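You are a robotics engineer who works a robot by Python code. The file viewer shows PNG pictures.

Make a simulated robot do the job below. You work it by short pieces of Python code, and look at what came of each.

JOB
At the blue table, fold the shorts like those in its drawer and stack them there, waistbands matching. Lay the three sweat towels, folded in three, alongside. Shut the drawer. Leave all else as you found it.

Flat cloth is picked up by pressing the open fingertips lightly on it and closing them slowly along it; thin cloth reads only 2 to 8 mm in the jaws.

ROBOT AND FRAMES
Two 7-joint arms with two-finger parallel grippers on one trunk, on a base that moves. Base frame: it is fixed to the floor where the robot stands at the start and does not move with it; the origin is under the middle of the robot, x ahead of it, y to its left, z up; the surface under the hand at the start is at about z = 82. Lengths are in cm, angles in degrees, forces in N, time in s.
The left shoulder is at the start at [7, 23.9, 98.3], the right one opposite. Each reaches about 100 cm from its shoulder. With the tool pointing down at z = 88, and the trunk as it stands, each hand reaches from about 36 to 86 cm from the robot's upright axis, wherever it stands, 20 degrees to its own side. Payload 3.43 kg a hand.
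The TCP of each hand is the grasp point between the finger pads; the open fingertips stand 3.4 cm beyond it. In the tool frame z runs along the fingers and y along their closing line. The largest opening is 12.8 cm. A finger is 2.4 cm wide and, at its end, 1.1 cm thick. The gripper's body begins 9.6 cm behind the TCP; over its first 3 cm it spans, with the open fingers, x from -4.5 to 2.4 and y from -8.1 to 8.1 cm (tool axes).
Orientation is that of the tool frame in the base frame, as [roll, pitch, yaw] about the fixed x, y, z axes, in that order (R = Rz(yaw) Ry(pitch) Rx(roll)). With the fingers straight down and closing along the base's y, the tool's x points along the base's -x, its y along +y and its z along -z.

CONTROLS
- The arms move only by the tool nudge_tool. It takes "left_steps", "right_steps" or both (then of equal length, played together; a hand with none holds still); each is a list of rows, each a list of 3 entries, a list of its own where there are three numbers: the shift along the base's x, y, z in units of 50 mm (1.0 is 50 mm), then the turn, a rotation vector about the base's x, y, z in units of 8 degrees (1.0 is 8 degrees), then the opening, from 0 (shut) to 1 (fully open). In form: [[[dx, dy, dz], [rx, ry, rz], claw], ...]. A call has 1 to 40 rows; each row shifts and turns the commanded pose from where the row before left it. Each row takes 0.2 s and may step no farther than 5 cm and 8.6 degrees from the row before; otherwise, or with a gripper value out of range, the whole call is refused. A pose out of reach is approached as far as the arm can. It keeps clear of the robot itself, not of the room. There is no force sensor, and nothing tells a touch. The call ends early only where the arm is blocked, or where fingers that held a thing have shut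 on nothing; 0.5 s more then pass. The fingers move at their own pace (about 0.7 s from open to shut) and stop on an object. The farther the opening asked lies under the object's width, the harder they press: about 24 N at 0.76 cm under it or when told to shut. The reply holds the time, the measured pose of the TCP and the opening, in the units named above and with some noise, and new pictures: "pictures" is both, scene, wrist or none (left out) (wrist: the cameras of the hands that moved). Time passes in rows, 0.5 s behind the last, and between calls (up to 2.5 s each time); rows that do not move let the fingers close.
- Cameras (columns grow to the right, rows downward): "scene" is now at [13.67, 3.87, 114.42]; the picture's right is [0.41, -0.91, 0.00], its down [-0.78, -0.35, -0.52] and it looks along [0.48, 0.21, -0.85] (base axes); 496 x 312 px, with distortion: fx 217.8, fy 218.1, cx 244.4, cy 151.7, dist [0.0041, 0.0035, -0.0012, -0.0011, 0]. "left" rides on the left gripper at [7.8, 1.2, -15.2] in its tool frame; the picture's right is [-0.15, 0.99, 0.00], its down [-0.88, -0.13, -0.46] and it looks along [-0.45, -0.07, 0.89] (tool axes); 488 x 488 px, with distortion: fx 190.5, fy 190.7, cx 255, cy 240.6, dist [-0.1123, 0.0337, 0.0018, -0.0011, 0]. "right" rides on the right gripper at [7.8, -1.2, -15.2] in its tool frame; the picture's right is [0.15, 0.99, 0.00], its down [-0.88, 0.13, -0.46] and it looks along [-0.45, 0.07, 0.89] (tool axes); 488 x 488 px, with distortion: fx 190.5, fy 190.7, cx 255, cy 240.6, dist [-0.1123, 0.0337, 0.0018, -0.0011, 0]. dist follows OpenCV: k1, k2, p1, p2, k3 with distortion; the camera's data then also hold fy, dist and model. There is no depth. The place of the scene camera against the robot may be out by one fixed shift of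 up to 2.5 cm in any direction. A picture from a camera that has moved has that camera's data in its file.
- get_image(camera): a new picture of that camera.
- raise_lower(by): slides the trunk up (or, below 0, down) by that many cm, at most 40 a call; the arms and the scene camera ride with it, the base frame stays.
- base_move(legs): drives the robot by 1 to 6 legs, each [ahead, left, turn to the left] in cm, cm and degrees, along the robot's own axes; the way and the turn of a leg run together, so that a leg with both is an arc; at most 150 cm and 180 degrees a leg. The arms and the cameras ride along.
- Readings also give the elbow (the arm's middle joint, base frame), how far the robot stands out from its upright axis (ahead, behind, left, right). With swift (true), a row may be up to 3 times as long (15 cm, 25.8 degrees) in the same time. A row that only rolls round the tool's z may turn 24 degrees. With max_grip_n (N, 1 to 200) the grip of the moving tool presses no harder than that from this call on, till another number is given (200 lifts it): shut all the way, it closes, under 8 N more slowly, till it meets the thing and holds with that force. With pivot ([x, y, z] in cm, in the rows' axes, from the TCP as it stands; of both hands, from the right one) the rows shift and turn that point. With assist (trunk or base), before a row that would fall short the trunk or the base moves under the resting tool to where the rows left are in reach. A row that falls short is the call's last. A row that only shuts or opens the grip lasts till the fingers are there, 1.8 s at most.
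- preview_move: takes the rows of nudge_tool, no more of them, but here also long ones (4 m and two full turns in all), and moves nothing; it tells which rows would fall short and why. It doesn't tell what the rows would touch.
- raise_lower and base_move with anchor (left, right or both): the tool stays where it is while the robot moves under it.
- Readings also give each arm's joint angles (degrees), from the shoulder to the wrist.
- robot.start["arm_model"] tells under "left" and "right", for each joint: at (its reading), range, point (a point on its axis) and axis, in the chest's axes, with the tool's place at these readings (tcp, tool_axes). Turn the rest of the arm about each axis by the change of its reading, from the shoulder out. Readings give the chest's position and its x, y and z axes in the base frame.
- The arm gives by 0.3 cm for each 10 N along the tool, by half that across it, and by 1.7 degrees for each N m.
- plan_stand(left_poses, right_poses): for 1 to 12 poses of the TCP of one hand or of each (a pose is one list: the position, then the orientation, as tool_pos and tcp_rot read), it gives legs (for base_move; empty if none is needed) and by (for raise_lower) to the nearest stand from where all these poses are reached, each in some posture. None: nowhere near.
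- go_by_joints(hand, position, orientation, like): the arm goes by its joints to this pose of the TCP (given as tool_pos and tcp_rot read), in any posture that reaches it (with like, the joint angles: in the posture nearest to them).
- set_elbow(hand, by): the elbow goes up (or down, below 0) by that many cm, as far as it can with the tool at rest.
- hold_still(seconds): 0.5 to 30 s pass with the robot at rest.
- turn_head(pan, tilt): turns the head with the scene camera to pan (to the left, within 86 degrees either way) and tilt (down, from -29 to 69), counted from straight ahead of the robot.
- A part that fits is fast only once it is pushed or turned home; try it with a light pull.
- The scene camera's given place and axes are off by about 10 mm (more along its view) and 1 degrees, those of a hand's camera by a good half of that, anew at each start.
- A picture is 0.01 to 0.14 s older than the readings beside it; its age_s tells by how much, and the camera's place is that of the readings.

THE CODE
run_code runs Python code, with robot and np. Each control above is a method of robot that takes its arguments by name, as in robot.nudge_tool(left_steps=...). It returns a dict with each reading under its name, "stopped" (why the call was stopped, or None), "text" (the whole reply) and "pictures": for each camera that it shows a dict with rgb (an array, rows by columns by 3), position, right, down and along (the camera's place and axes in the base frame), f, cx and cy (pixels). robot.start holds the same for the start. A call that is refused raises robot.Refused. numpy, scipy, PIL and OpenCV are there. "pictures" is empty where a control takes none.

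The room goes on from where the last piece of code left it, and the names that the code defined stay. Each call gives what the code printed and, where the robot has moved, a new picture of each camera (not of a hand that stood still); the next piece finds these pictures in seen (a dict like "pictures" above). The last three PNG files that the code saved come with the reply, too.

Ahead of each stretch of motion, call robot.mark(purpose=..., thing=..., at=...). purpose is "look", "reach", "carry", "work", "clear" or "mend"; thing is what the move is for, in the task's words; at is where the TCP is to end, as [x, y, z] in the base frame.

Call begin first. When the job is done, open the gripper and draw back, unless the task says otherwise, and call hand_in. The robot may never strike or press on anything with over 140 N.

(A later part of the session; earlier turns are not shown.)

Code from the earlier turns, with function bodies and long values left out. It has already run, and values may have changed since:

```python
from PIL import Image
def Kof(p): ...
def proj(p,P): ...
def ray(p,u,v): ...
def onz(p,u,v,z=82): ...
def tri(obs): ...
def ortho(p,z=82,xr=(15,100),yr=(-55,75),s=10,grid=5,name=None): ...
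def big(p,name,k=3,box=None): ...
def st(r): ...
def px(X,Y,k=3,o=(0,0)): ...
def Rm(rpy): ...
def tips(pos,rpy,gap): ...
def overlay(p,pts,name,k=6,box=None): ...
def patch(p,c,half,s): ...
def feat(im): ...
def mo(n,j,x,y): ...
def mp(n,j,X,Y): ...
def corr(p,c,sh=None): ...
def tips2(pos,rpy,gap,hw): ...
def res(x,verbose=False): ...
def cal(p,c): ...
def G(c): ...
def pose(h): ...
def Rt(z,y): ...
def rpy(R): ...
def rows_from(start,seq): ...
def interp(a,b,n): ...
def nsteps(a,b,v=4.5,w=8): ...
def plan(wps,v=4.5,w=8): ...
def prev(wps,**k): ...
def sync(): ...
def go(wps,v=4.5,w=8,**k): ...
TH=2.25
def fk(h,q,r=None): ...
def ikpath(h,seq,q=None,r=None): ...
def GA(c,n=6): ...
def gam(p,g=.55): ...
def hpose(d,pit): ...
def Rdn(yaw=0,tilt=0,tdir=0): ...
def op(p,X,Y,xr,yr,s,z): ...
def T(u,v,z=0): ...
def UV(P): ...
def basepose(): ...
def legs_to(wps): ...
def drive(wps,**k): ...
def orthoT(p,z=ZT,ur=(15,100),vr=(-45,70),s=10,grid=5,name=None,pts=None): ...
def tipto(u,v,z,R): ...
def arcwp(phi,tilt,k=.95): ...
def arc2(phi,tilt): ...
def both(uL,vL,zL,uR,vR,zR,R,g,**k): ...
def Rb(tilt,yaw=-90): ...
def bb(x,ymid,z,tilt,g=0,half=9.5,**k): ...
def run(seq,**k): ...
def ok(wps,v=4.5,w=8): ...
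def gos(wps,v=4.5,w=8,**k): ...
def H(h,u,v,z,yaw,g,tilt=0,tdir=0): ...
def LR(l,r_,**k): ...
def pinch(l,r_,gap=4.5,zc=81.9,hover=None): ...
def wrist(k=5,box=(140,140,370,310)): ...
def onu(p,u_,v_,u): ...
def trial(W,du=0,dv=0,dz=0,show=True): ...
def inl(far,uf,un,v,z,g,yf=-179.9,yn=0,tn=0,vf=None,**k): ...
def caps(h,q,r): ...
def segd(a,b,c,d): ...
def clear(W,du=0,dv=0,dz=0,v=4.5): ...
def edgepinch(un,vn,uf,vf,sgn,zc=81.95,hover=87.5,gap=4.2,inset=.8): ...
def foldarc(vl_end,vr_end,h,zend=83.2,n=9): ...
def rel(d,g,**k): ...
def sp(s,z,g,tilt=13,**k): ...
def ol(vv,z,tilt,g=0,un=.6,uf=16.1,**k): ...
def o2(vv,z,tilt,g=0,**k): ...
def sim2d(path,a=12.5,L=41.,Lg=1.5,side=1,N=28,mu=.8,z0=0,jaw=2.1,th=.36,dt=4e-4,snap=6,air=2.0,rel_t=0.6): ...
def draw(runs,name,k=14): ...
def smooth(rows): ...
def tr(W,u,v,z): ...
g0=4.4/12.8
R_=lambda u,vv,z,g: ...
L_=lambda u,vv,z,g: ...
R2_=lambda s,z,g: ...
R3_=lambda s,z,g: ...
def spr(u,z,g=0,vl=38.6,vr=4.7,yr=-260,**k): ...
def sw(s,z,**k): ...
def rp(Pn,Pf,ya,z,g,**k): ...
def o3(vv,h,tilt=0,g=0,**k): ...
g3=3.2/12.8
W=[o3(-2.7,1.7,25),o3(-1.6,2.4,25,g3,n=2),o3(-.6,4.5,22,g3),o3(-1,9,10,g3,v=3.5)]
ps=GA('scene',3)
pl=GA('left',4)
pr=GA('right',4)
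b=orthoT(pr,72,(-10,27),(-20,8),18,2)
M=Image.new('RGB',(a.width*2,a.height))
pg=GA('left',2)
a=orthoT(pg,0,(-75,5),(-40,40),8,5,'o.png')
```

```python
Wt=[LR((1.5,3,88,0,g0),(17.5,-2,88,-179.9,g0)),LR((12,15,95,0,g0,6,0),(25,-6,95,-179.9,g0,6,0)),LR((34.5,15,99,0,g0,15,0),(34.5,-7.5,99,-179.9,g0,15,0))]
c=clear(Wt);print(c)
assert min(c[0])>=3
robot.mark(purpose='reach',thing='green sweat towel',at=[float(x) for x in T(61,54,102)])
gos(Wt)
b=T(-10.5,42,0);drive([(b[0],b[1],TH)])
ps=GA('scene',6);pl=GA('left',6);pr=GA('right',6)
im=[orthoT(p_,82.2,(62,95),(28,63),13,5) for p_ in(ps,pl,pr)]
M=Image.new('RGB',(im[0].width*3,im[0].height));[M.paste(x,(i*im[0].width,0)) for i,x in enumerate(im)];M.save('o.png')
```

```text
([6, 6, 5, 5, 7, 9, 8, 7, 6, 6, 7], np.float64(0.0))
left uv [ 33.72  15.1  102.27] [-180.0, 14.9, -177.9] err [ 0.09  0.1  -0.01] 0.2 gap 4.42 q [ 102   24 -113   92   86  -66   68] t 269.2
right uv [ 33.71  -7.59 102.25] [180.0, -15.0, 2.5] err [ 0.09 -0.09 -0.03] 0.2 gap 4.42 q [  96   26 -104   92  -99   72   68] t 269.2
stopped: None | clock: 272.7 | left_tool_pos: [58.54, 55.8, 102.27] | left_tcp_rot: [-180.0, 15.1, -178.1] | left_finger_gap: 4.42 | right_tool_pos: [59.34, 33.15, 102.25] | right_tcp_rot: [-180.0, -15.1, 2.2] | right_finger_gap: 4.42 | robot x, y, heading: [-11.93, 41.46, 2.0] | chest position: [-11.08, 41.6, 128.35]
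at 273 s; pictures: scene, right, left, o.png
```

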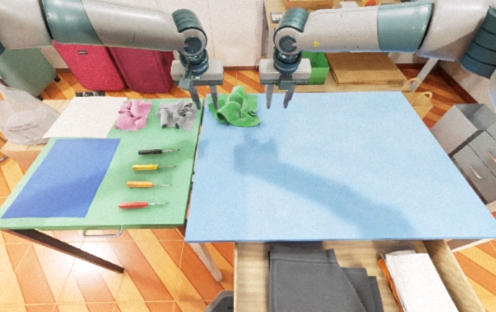

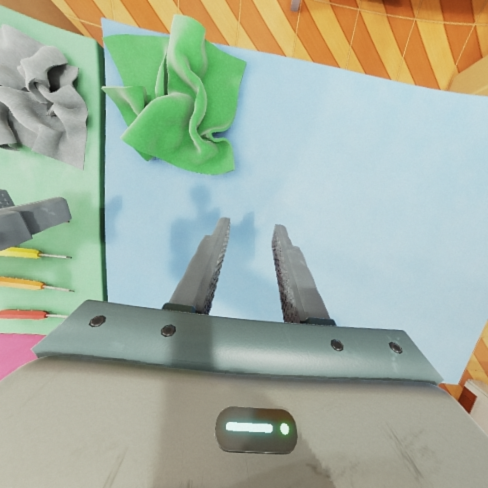

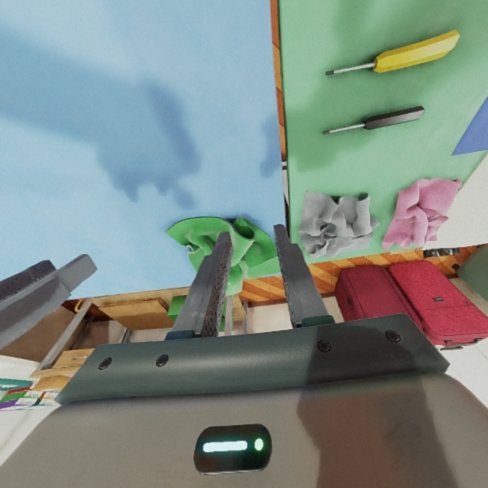

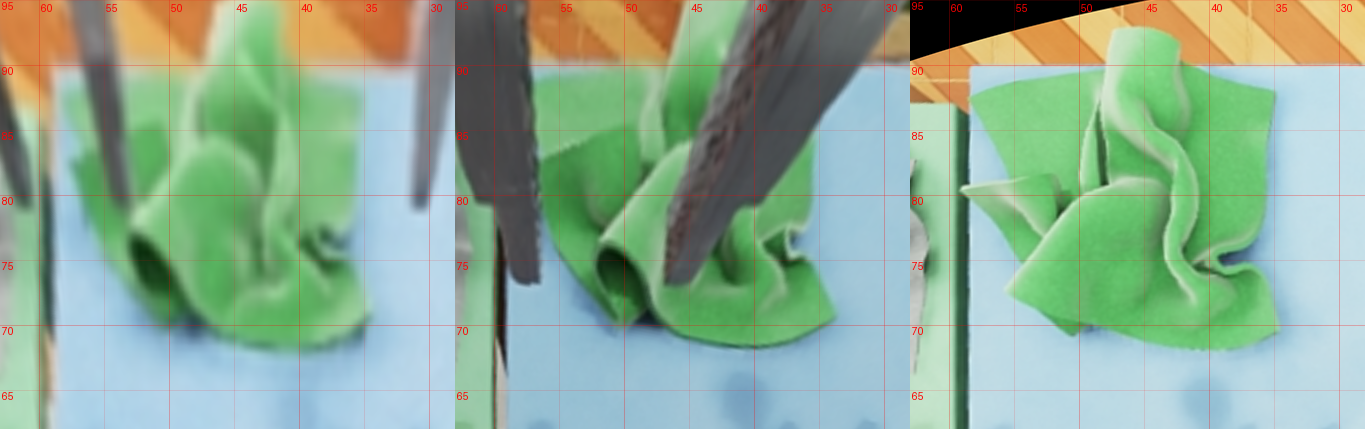

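```python
big(gam(pr,.9),'r.png',7,(90,5,260,185));big(gam(pl,.7),'l.png',9,(160,200,290,300));big(gam(ps,.8),'s.png',14,(195,78,270,135))
```

```text
at 273 s; pictures: r.png, l.png, s.png
```

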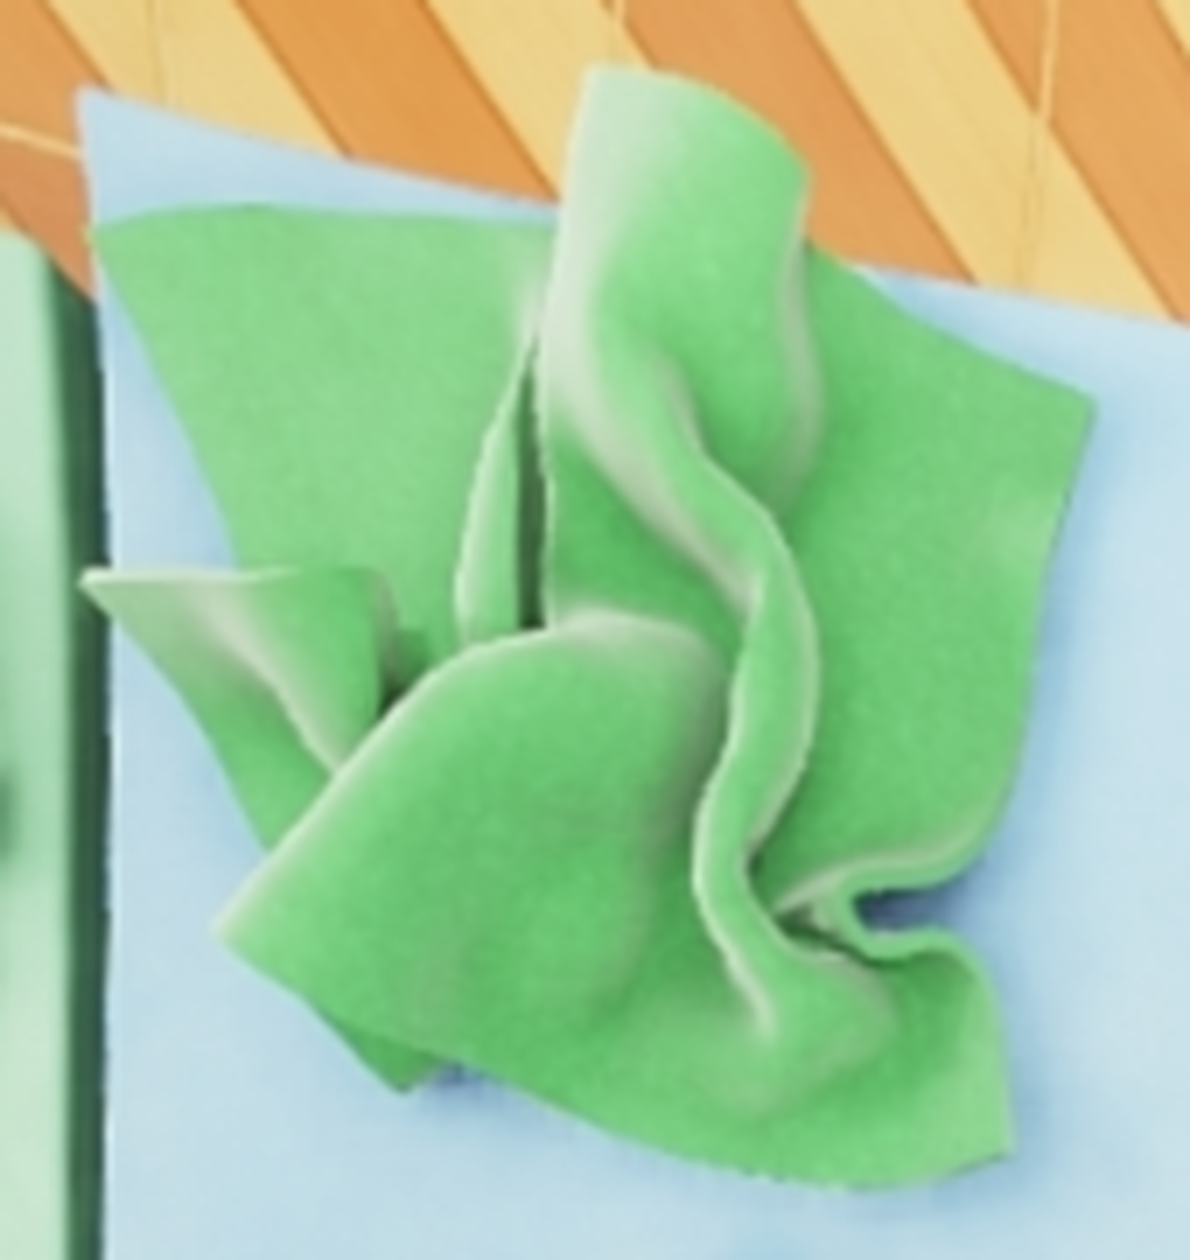

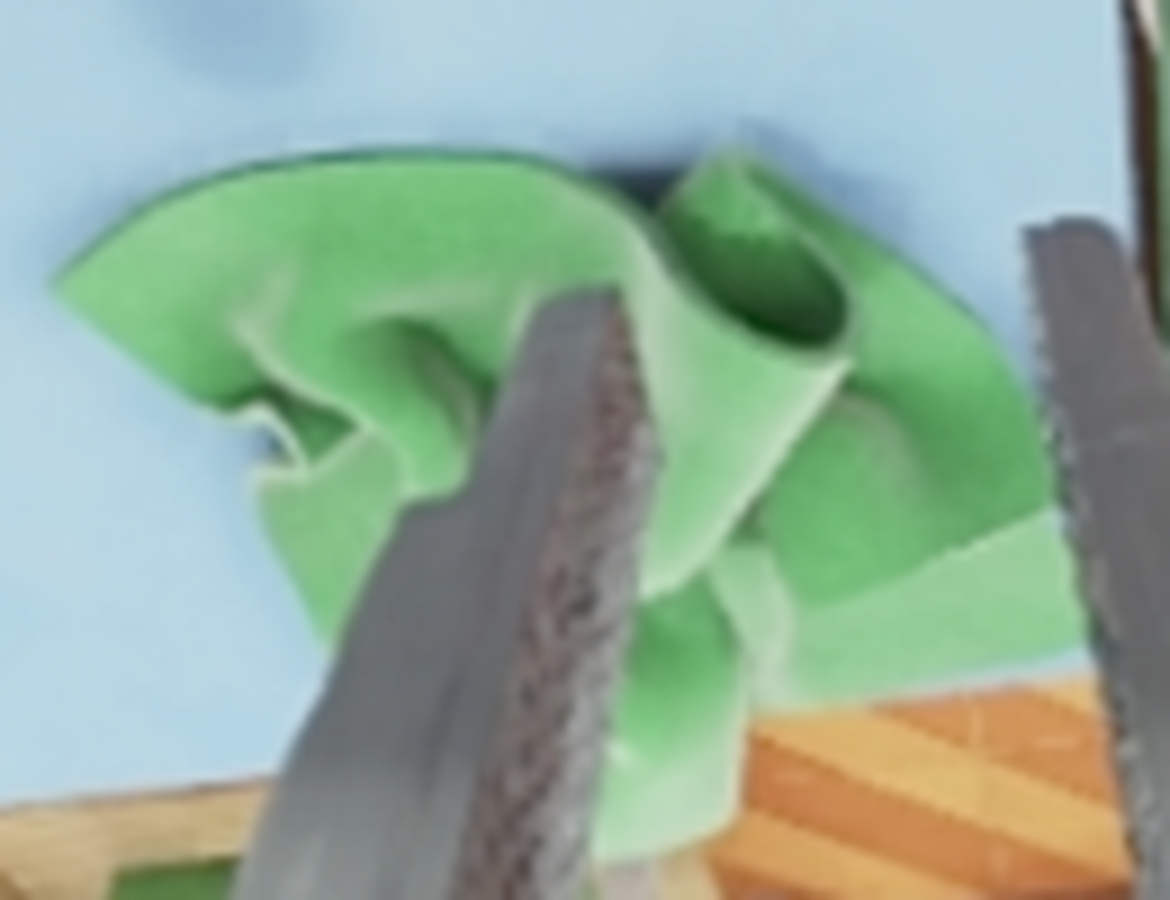

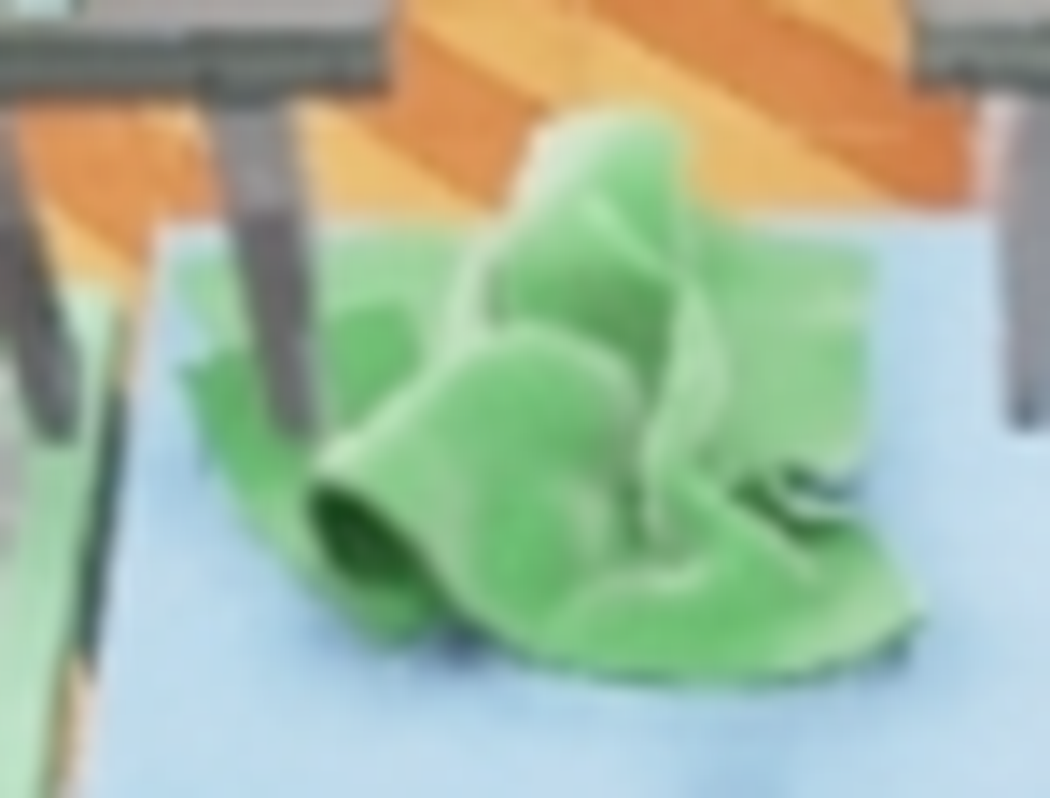

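```python
r_=lambda X,Y:(pr,*px(X,Y,7,(90,5)));l_=lambda X,Y:(pl,*px(X,Y,9,(160,200)));s_=lambda X,Y:(ps,*px(X,Y,14,(195,78)))
for n,o in dict(NL=[r_(80,577),s_(178,372)],NR=[r_(1012,1155),l_(52,288),s_(925,612)],foldpt=[r_(402,1092),l_(738,145),s_(390,648)],tunnel=[r_(213,930),l_(852,358),s_(308,478)],bend=[r_(385,572),l_(805,612),s_(412,305)],FR=[r_(1097,400),s_(878,248)],FL=[r_(90,235),s_(165,262)]).items():
    X,e=tri(o);print(n,UV(X),e)
# left boundary of the ramp: match along epipolar lines
for X_,Y_ in[(850,240),(900,268),(960,308),(1000,350),(1030,420),(1050,500)]:
    o=l_(X_,Y_);pts=np.array([onz(*o,z) for z in np.arange(82,89,.1)]);q_=(proj(pr,pts)+.5-[90,5])*7
    ed=np.array([(402,1092),(300,1000),(275,850),(215,740),(160,670),(80,577)][2:],float)
    d=[min(np.linalg.norm(q-(a+(b-a)*np.clip((q-a)@(b-a)/((b-a)@(b-a)),-.8,1))) for a,b in zip(ed[:-1],ed[1:])) for q in q_]
    i=int(np.argmin(d));print(X_,Y_,UV(pts[i]),round(d[i]))
```

```text
NL [79.28 57.05 84.84] [array([0.6, 0.6]), array([-0.1, -0.1])]
NR [69.47 34.62 83.66] [array([-0.6, -1.1]), array([-0.9, -0.5]), array([-0. ,  0.1])]
foldpt [69.27 50.35 82.73] [array([-0.5, -0.9]), array([-1.2, -0.4]), array([-0.3,  0.1])]
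tunnel [71.64 52.36 87.35] [array([-0.4, -0.8]), array([-0.9, -1. ]), array([-0.3, -0.2])]
bend [79.99 49.75 86.56] [array([-2.6, -3.4]), array([-1.5, -1.5]), array([-0.1,  0.1])]
FR [87.99 34.93 82.25] [array([-0.4, -0.2]), array([0.1, 0.1])]
FL [87.38 58.41 82.47] [array([-1. , -1.1]), array([0.2, 0.2])]
850 240 [72.61 52.53 82.5 ] 8
900 268 [73.87 53.54 82.2 ] 1
960 308 [75.52 54.79 82.  ] 0
1000 350 [76.88 55.61 82.2 ] 0
1030 420 [78.04 56.09 83.6 ] 1
1050 500 [78.72 56.26 85.7 ] 1
at 273 s; pictures: none, as the robot has not moved
```

```python
def edgepose(h,pad,g,yaw,tilt,tdir,out):
    """pad: (u,v,z) of the inner pad's tip edge; out: horizontal direction toward the outer finger"""
    R=Rdn(yaw,tilt,tdir);y=R[:,1]*np.sign(R[:,1]@T(out[0],out[1],0));C=T(*pad)+y*max(g,.3)/2
    return {h:(C-R[:,2]*3.4,R,g/12.8)}
def GL(dz,g,tl=27,du=0): return edgepose('left',(77.3+du,54.3,82.75+dz),g,-70,tl,5,(.94,.34))
def GR(dz,g): return edgepose('right',(70.0,38.2,82.3+dz),g,-179.9,15.5,15,(0,-1))
for tl in(20,24,28,32):
    W=[{**GL(8,5.5,tl,-1.5),**GR(5,4.4)},{**GL(1.3,5.5,tl),**GR(1.3,4.4),'v':3},{**GL(0,5.5,tl),**GR(0,4.4),'v':.7},{**GL(0,0,tl),**GR(0,0),'n':8},{'n':2}]
    print(tl,ok(W),clear(W))
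```

```text
20 True ([6, 6, 6, 6, 6, 6, 6, 6, 7, 7, 7, 7, 7, 7, 6, 6, 6, 5, 5, 4, 4, 3, 3, 3], np.float64(0.0))
24 True ([6, 6, 6, 5, 5, 5, 6, 6, 6, 6, 6, 6, 6, 6, 6, 6, 5, 5, 4, 4, 4, 3, 3, 3], np.float64(0.0))
28 True ([6, 6, 5, 5, 5, 5, 5, 5, 6, 6, 6, 6, 6, 6, 6, 5, 5, 4, 4, 4, 3, 3, 3, 3], np.float64(0.0))
32 True ([6, 6, 5, 5, 5, 5, 5, 5, 5, 5, 6, 6, 6, 6, 5, 5, 5, 4, 4, 4, 3, 3, 3, 3], np.float64(0.0))
at 273 s; pictures: scene
```

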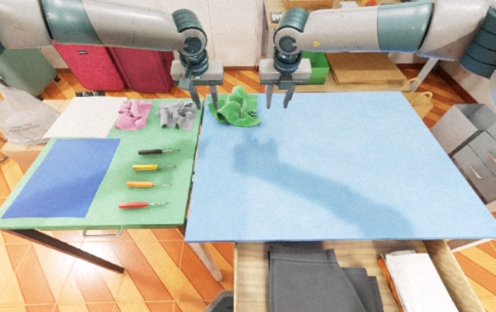

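```python
tl=21
W=[{**GL(7,5.5,tl,-1.5),**GR(5,4.4)},{**GL(1.3,5.5,tl),**GR(1.3,4.4),'v':3},{**GL(0,5.5,tl),**GR(0,4.4),'v':.7}]
robot.mark(purpose='reach',thing='green sweat towel',at=[float(x) for x in W[-1]['left'][0]])
gos(W)
wrist(5,(150,140,350,320))
```

```text
left uv [78.67 55.18 86.93] [159.7, 5.3, 111.3] err [0.17 0.07 0.05] 0.0 gap 5.38 q [  79    2 -108   25   90  -54  -41] t 276.0
right uv [69.21 35.79 85.79] [-176.2, -15.0, 1.7] err [0.06 0.02 0.36] 0.3 gap 4.42 q [  79   11 -103   57 -101   59   52] t 276.0
at 276 s; pictures: scene, right, left, w.png
```

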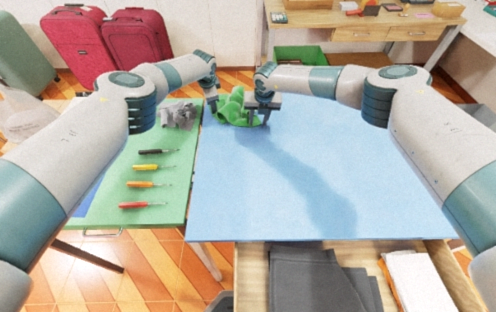

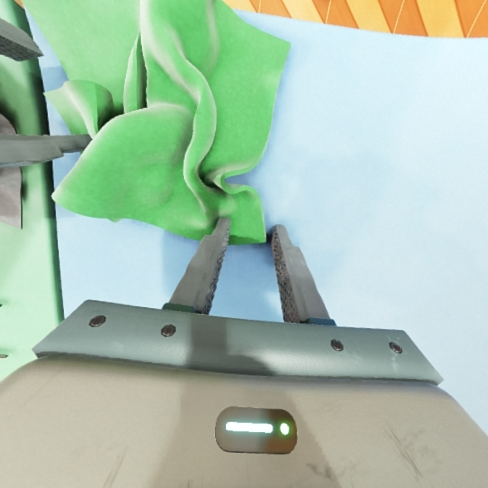

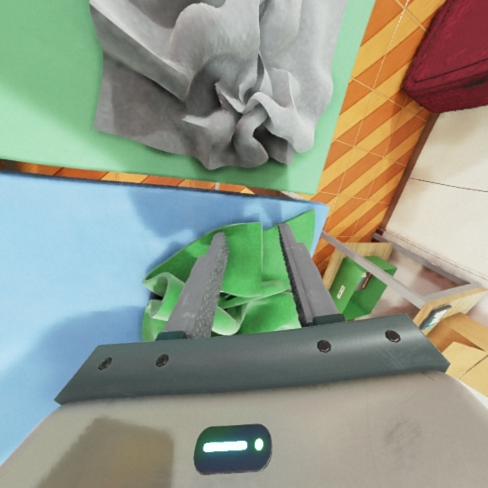

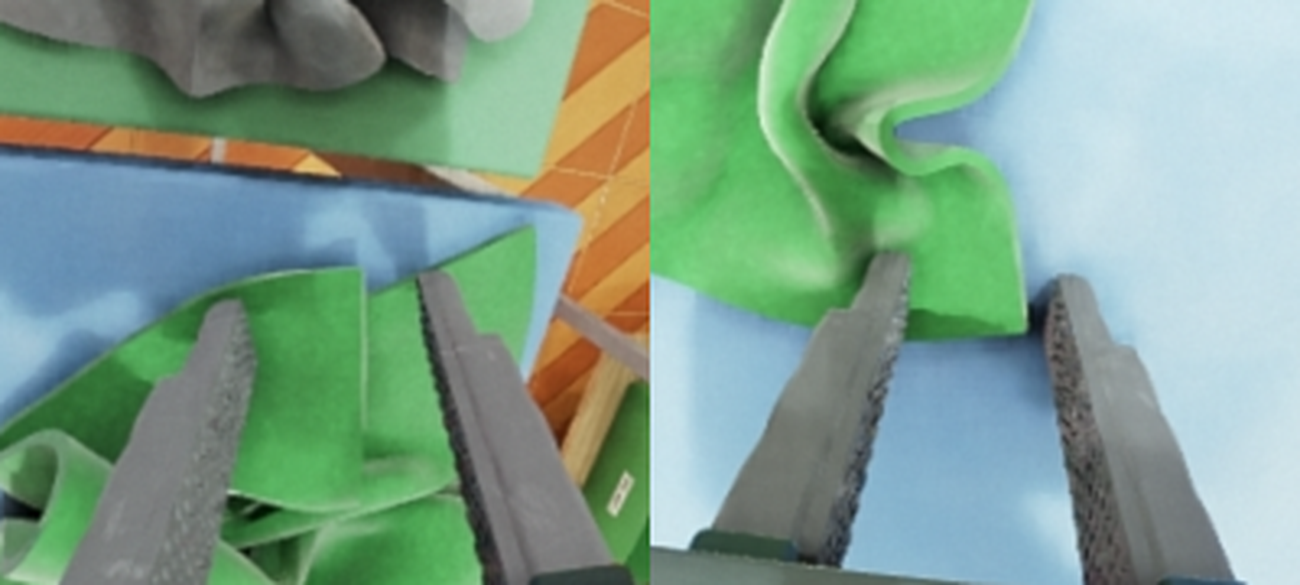

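```python
pl=GA('left',3);pr=GA('right',3)
X,e=tri([(pl,260.5,222),(pr,43.5,92.5)]);print(UV(X),e)
p_,R=pose('left');print(UV(p_+R[:,2]*3.4+R[:,1]*2.7),UV(p_+R[:,2]*3.4-R[:,1]*2.7),(X-p_)@R)
big(pr,'r.png',8,(20,60,130,170))
```

```text
[80.37 56.92 83.38] [array([-0.5, -0.1]), array([-0.5, -0.8])]
[82.24 56.2  84.69] [77.51 54.38 82.82] [1.40822182 0.84598491 3.97499948]
at 276 s; pictures: r.png
```

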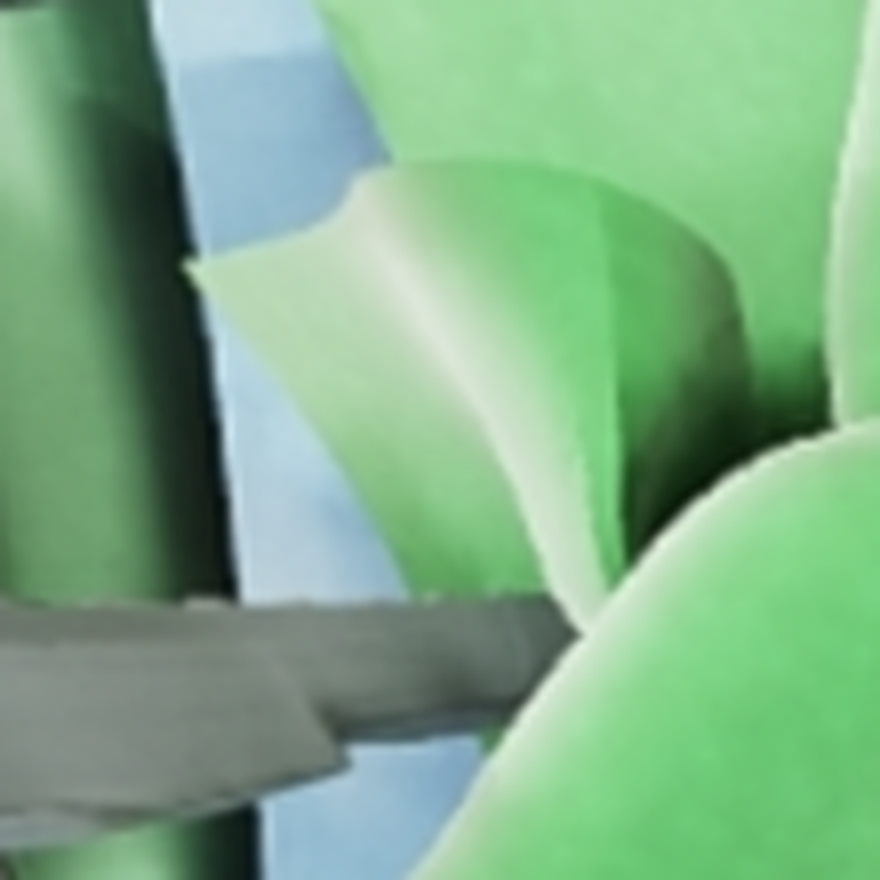

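```python
d1=ray(pl,260.5,222);d2=ray(pl,262,270);n_=np.cross(d1,d2)
for X_,Y_ in[(185,265),(270,238),(345,205),(380,168),(460,160),(560,172),(650,205)]:
    d=ray(pr,*px(X_,Y_,8,(20,60)));t=((pl['position']-pr['position'])@n_)/(d@n_);X=pr['position']+t*d;print(UV(X),np.round((X-p_)@R,1))
for tl in(17,14,11,8): print(tl,ok([{**GL(-.15,5.5,tl)}]),ok([{**GL(-.15,4,tl)}]))
```

```text
[80.47 57.52 82.9 ] [2.  1.  4.5]
[80.63 55.75 83.61] [0.2 0.8 3.8]
[80.73 54.   84.44] [-1.6  0.6  3. ]
[80.7  52.61 85.38] [-2.9  0.4  2.1]
[80.9  51.82 85.39] [-3.8  0.3  2.1]
[81.27 51.44 84.73] [-4.2  0.3  2.9]
[81.78 51.79 83.26] [-3.9  0.3  4.4]
1 left hand would fall short: row 1 (row 1: the arm is stretched; short by 0.3 cm and 3.0 degrees; the last pose is in reach with the trunk moved by -5.0 cm; with assist the robot looks for a place from which the rows are in reach)
17 False True
1 left hand would fall short: row 1 (row 1: the arm is stretched; short by 0.6 cm and 6.0 degrees; no clear posture reaches the last pose from here; it does with the base 10.0 cm ahead and 0.0 to the left; it does with the tool turned by [-11.0, -28.0, -4.0] degrees about the base axes; with assist the robot looks for a place from which the rows are in reach)
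1 left hand would fall short: row 1 (row 1: the arm is stretched; short by 0.5 cm and 6.0 degrees; the last pose is in reach with the trunk moved by -10.0 cm; with assist the robot looks for a place from which the rows are in reach)
14 False False
2 left hand would fall short: row 1, 2 (row 1: the arm is stretched; short by 0.4 cm and 4.0 degrees; no clear posture reaches the last pose from here; it does with the base 10.0 cm ahead and 0.0 to the left; with assist the robot looks for a place from which the rows are in reach)
2 left hand would fall short: row 1, 2 (row 1: the arm is stretched; short by 0.2 cm and 3.0 degrees; no clear posture reaches the last pose from here; it does with the base 10.0 cm ahead and 0.0 to the left; it does with the tool turned by [-11.0, -28.0, -3.0] degrees about the base axes; with assist the robot looks for a place from which the rows are in reach)
11 False False
2 left hand would fall short: row 1, 2 (row 1: the arm is stretched; short by 0.5 cm and 5.0 degrees; no clear posture reaches the last pose from here; it does with the base 10.0 cm ahead and 0.0 to the left and the trunk moved by -15.0; with assist the robot looks for a place from which the rows are in reach)
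2 left hand would fall short: row 1, 2 (row 1: the arm is stretched; short by 0.3 cm and 5.0 degrees; no clear posture reaches the last pose from here; it does with the base 10.0 cm ahead and 0.0 to the left and the trunk moved by -15.0; with assist the robot looks for a place from which the rows are in reach)
8 False False
at 276 s; pictures: scene
```

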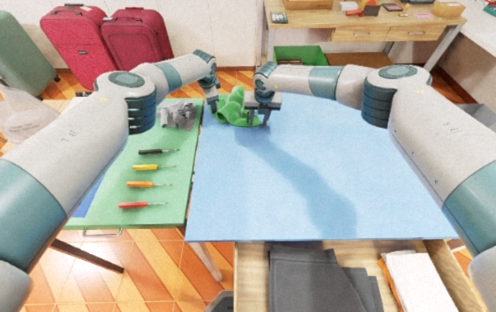

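```python
W=[{**GL(-.3,5.3,21)},{**GL(-.55,4.6,7,-6),**GR(0,0),'n':7},{'n':1}]
print(clear(W))
robot.mark(purpose='reach',thing='green sweat towel',at=[float(x) for x in W[1]['left'][0]])
gos(W)
wrist(5,(150,140,350,320))
pl=GA('left',3);pr=GA('right',3);big(pr,'r.png',6,(0,100,160,260))
```

```text
([7, 6, 6, 6, 5, 5, 4, 4, 4], np.float64(0.0))
left uv [73.24 55.01 86.1 ] [173.4, 1.7, 112.0] err [ 0.21 -0.03  0.25] 0.2 gap 4.34 q [  78    3 -103   26   94  -68  -46] t 278.5
right uv [69.26 37.72 85.85] [-176.1, -15.3, 1.6] err [ 0.14 -0.09  0.28] 0.5 gap 0.68 q [  79    9 -103   56 -101   59   53] t 278.5
at 279 s; pictures: scene, right, left, w.png, r.png
```

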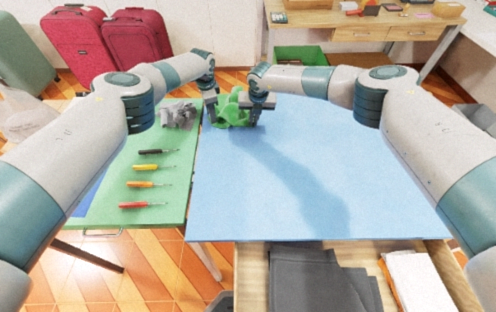

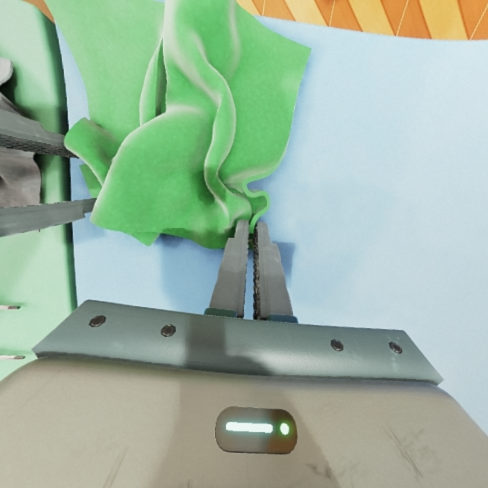

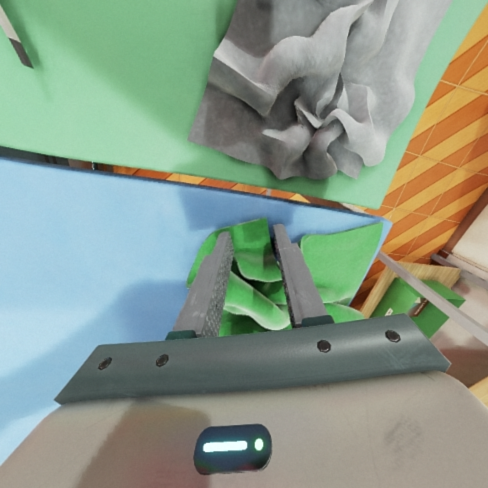

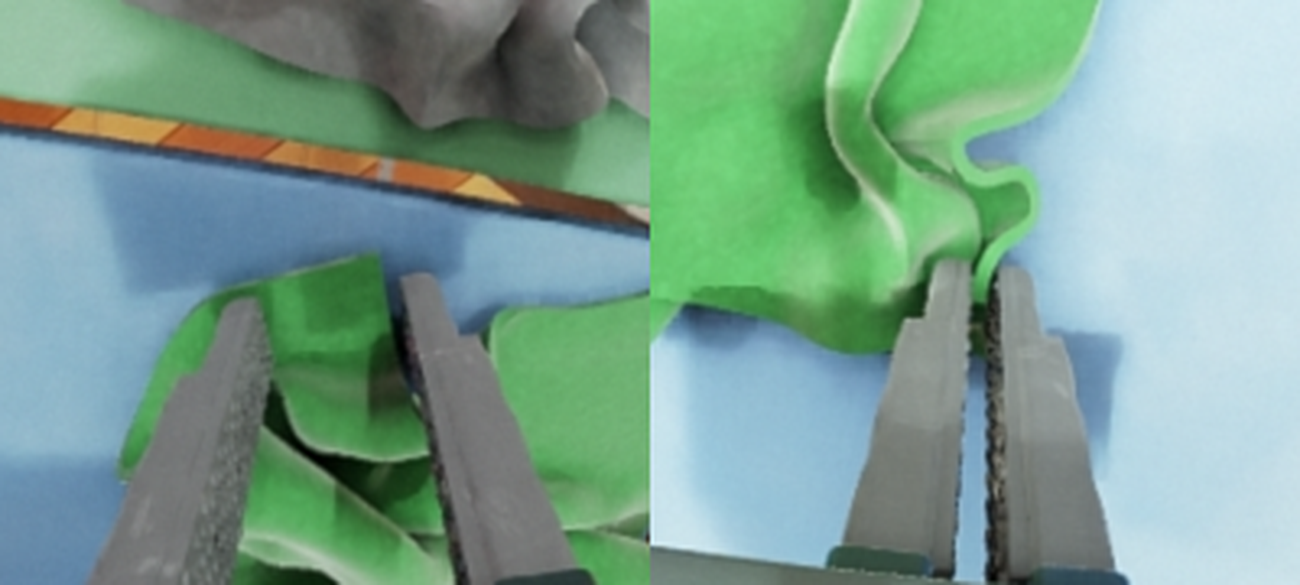

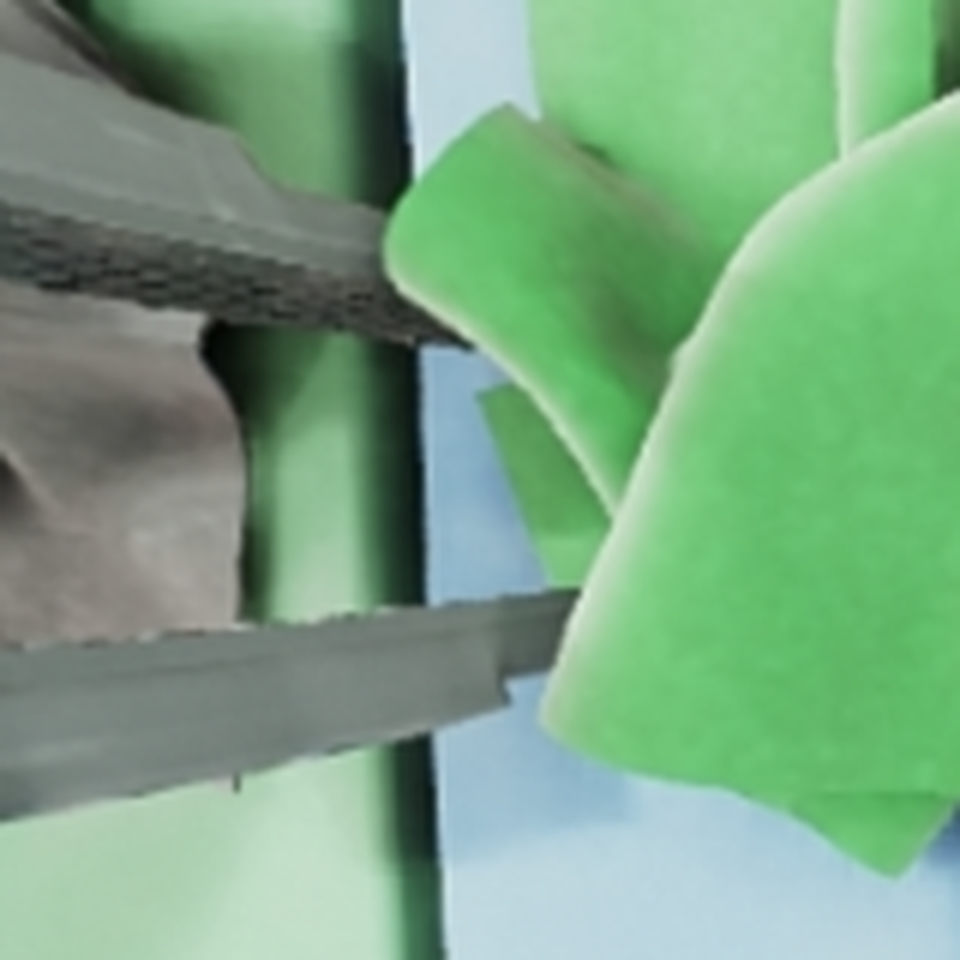

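```python
X,e=tri([(pl,266.4,217.7),(pr,78.8,165.7)]);p_,R=pose('left');print(UV(X),e,(X-p_)@R)
print(UV(p_+R[:,2]*3.4+R[:,1]*2.17),UV(p_+R[:,2]*3.4-R[:,1]*2.17))
def GL2(u,vv,z,g,tl): return edgepose('left',(u,vv,z),g,-70,tl,20,(.94,.34))
for u in(69,68,67,66): print(u,ok([GL2(u,54.3,82.2,4.3,-3.5)]))
```

```text
[74.51 57.22 82.26] [array([-0.7, -0.1]), array([-0.2, -0.7])] [1.76284596 1.50149736 3.9883806 ]
[75.66 55.78 82.97] [71.61 54.31 82.47]
2 left hand would fall short: row 2 (row 2: the arm is stretched; short by 0.7 cm and 5.0 degrees; the last pose is in reach with the trunk moved by -10.0 cm; with assist the robot looks for a place from which the rows are in reach)
69 False
2 left hand would fall short: row 2 (row 2: the arm is stretched; short by 1.2 cm and 5.0 degrees; the last pose is in reach with the trunk moved by -5.0 cm; with assist the robot looks for a place from which the rows are in reach)
68 False
67 True
66 True
at 279 s; pictures: scene
```

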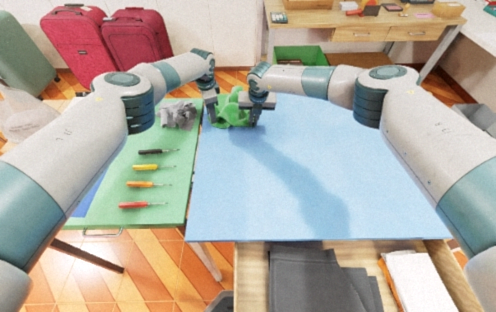

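```python
Rr=lambda u,vv,z,tl:H('right',u,vv,z,-179.9,0,tl,0)
W=[{**GL2(68.5,54.2,82.1,4.3,2),**Rr(67,35,83.5,12),'n':2},{**GL2(66.3,54.0,82.05,4.3,-4),**Rr(64.5,32,84.5,8),'n':2},{**GL2(66.3,54.0,82.05,0,-4),'n':7},{'n':2}]
print(clear(W))
robot.mark(purpose='reach',thing='green sweat towel',at=[float(x) for x in W[2]['left'][0]])
gos(W)
wrist(5,(150,140,350,320))
```

```text
([5, 6, 8, 10, 9, 9, 9, 9, 9, 9, 9, 9, 9], np.float64(0.0))
left uv [66.88 54.09 85.69] [-176.0, 0.1, 112.3] err [ 0.22 -0.04  0.26] 0.1 gap 1.25 q [  80    9 -104   40   99  -74  -39] t 281.2
right uv [64.08 31.98 87.89] [-179.9, -7.9, 2.5] err [ 0.06 -0.02  0.02] 0.2 gap 0.31 q [  82   17 -104   69  -98   67   55] t 281.2
at 281 s; pictures: scene, right, left, w.png
```

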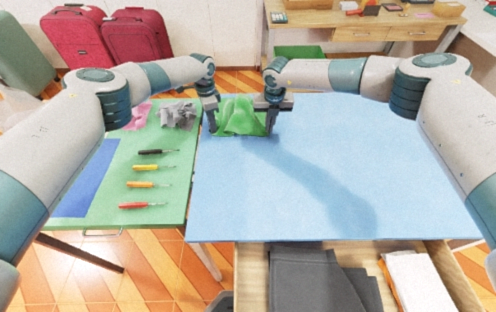

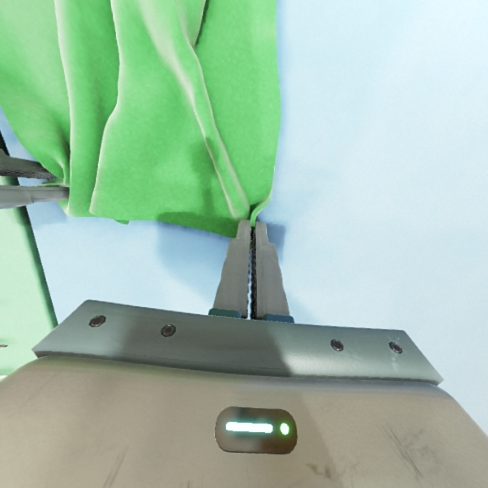

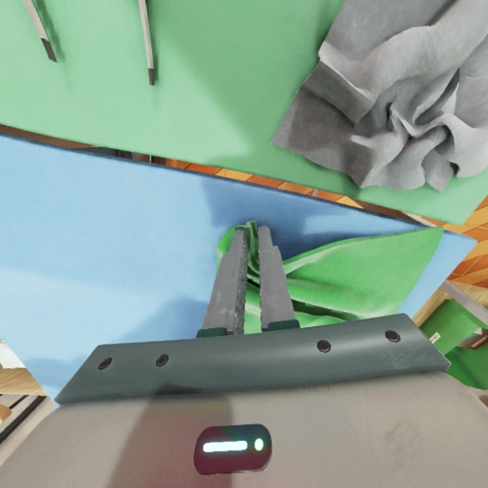

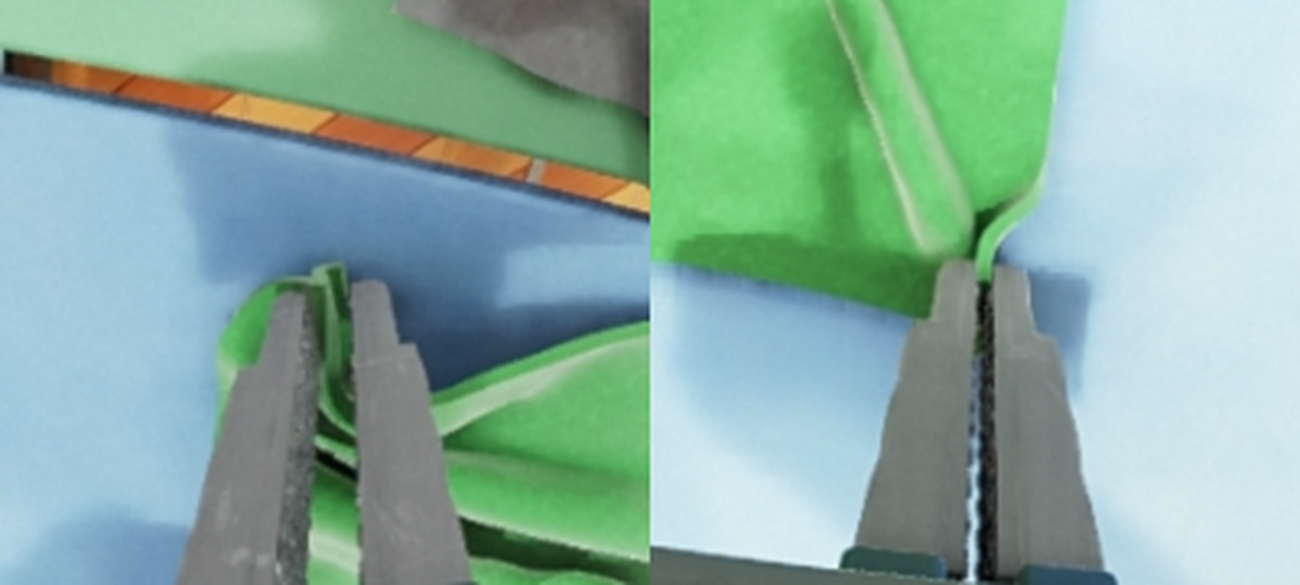

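```python
W=[{**GL2(66.2,54.0,83.0,0,-4),'v':.5},{'n':2},LR((63,53.5,88,-55,0),(61,29,89,-179.9,0),v=3.5),LR((57,51.5,99,-25,0),(56,22,99,-179.9,0)),LR((54,50.5,108.5,0,0),(54,17.2,108.5,-179.9,0))]
print(clear(W))
robot.mark(purpose='work',thing='green sweat towel',at=[float(x) for x in W[-1]['left'][0]])
gos(W)
ps=GA('scene',3);big(ps,'s.png',4,(130,0,430,220))
```

```text
([8, 8, 8, 8, 9, 9, 10, 11, 12, 13, 14, 15, 16, 17], np.float64(0.0))
left uv [ 53.92  50.54 111.92] [179.8, 0.0, -178.0] err [-0.09  0.04  0.02] 0.3 gap 0.55 q [ 108   22 -107   91  107  -81   64] t 286.2
right uv [ 54.02  17.25 111.93] [-179.7, 0.1, 2.4] err [0.02 0.05 0.03] 0.3 gap 0.31 q [103  41 -99  95 -80  89  53] t 286.2
at 287 s; pictures: scene, right, left, s.png
```

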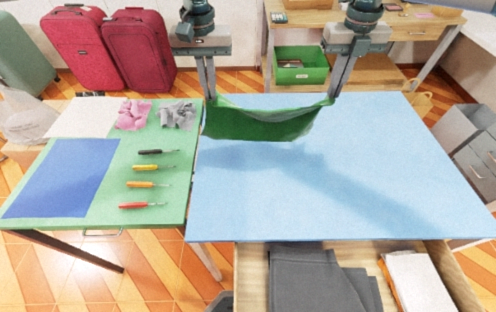

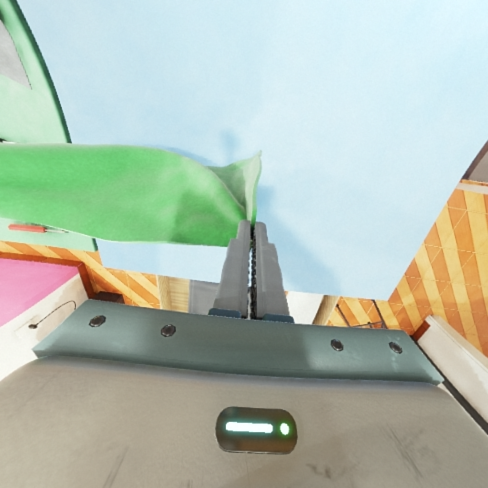

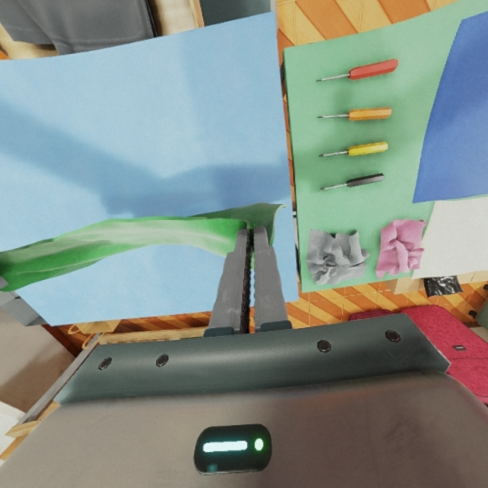

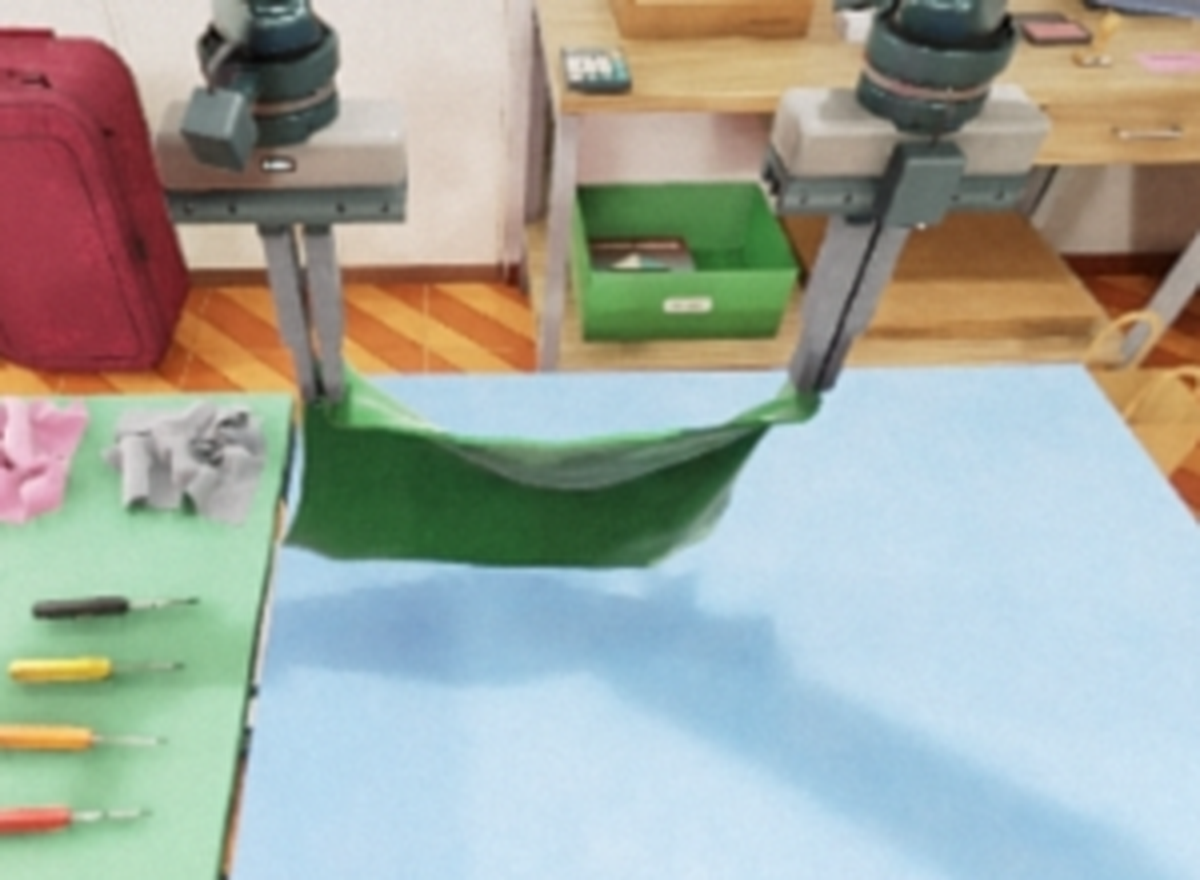

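```python
W=[LR((54,50.3,107,0,0),(54,15.5,107,-179.9,0),n=3)]
robot.mark(purpose='work',thing='green sweat towel',at=[float(x) for x in W[-1]['left'][0]])
gos(W)
ps=GA('scene',3);pl=GA('left',3);pr=GA('right',3);big(ps,'s.png',7,(190,70,360,170));big(pl,'l.png',4,(0,170,310,310));big(pr,'r.png',4,(0,120,290,270))
```

```text
left uv [ 53.87  50.26 110.47] [179.8, 0.0, -178.0] err [-0.12 -0.04  0.07] 0.3 gap 0.55 q [ 107   22 -107   91  106  -80   65] t 288.0
right uv [ 54.01  15.55 110.45] [-179.7, 0.1, 2.5] err [0.01 0.05 0.05] 0.3 gap 0.31 q [102  43 -99  95 -81  88  51] t 288.0
at 289 s; pictures: scene, right, left, s.png, l.png, r.png
```

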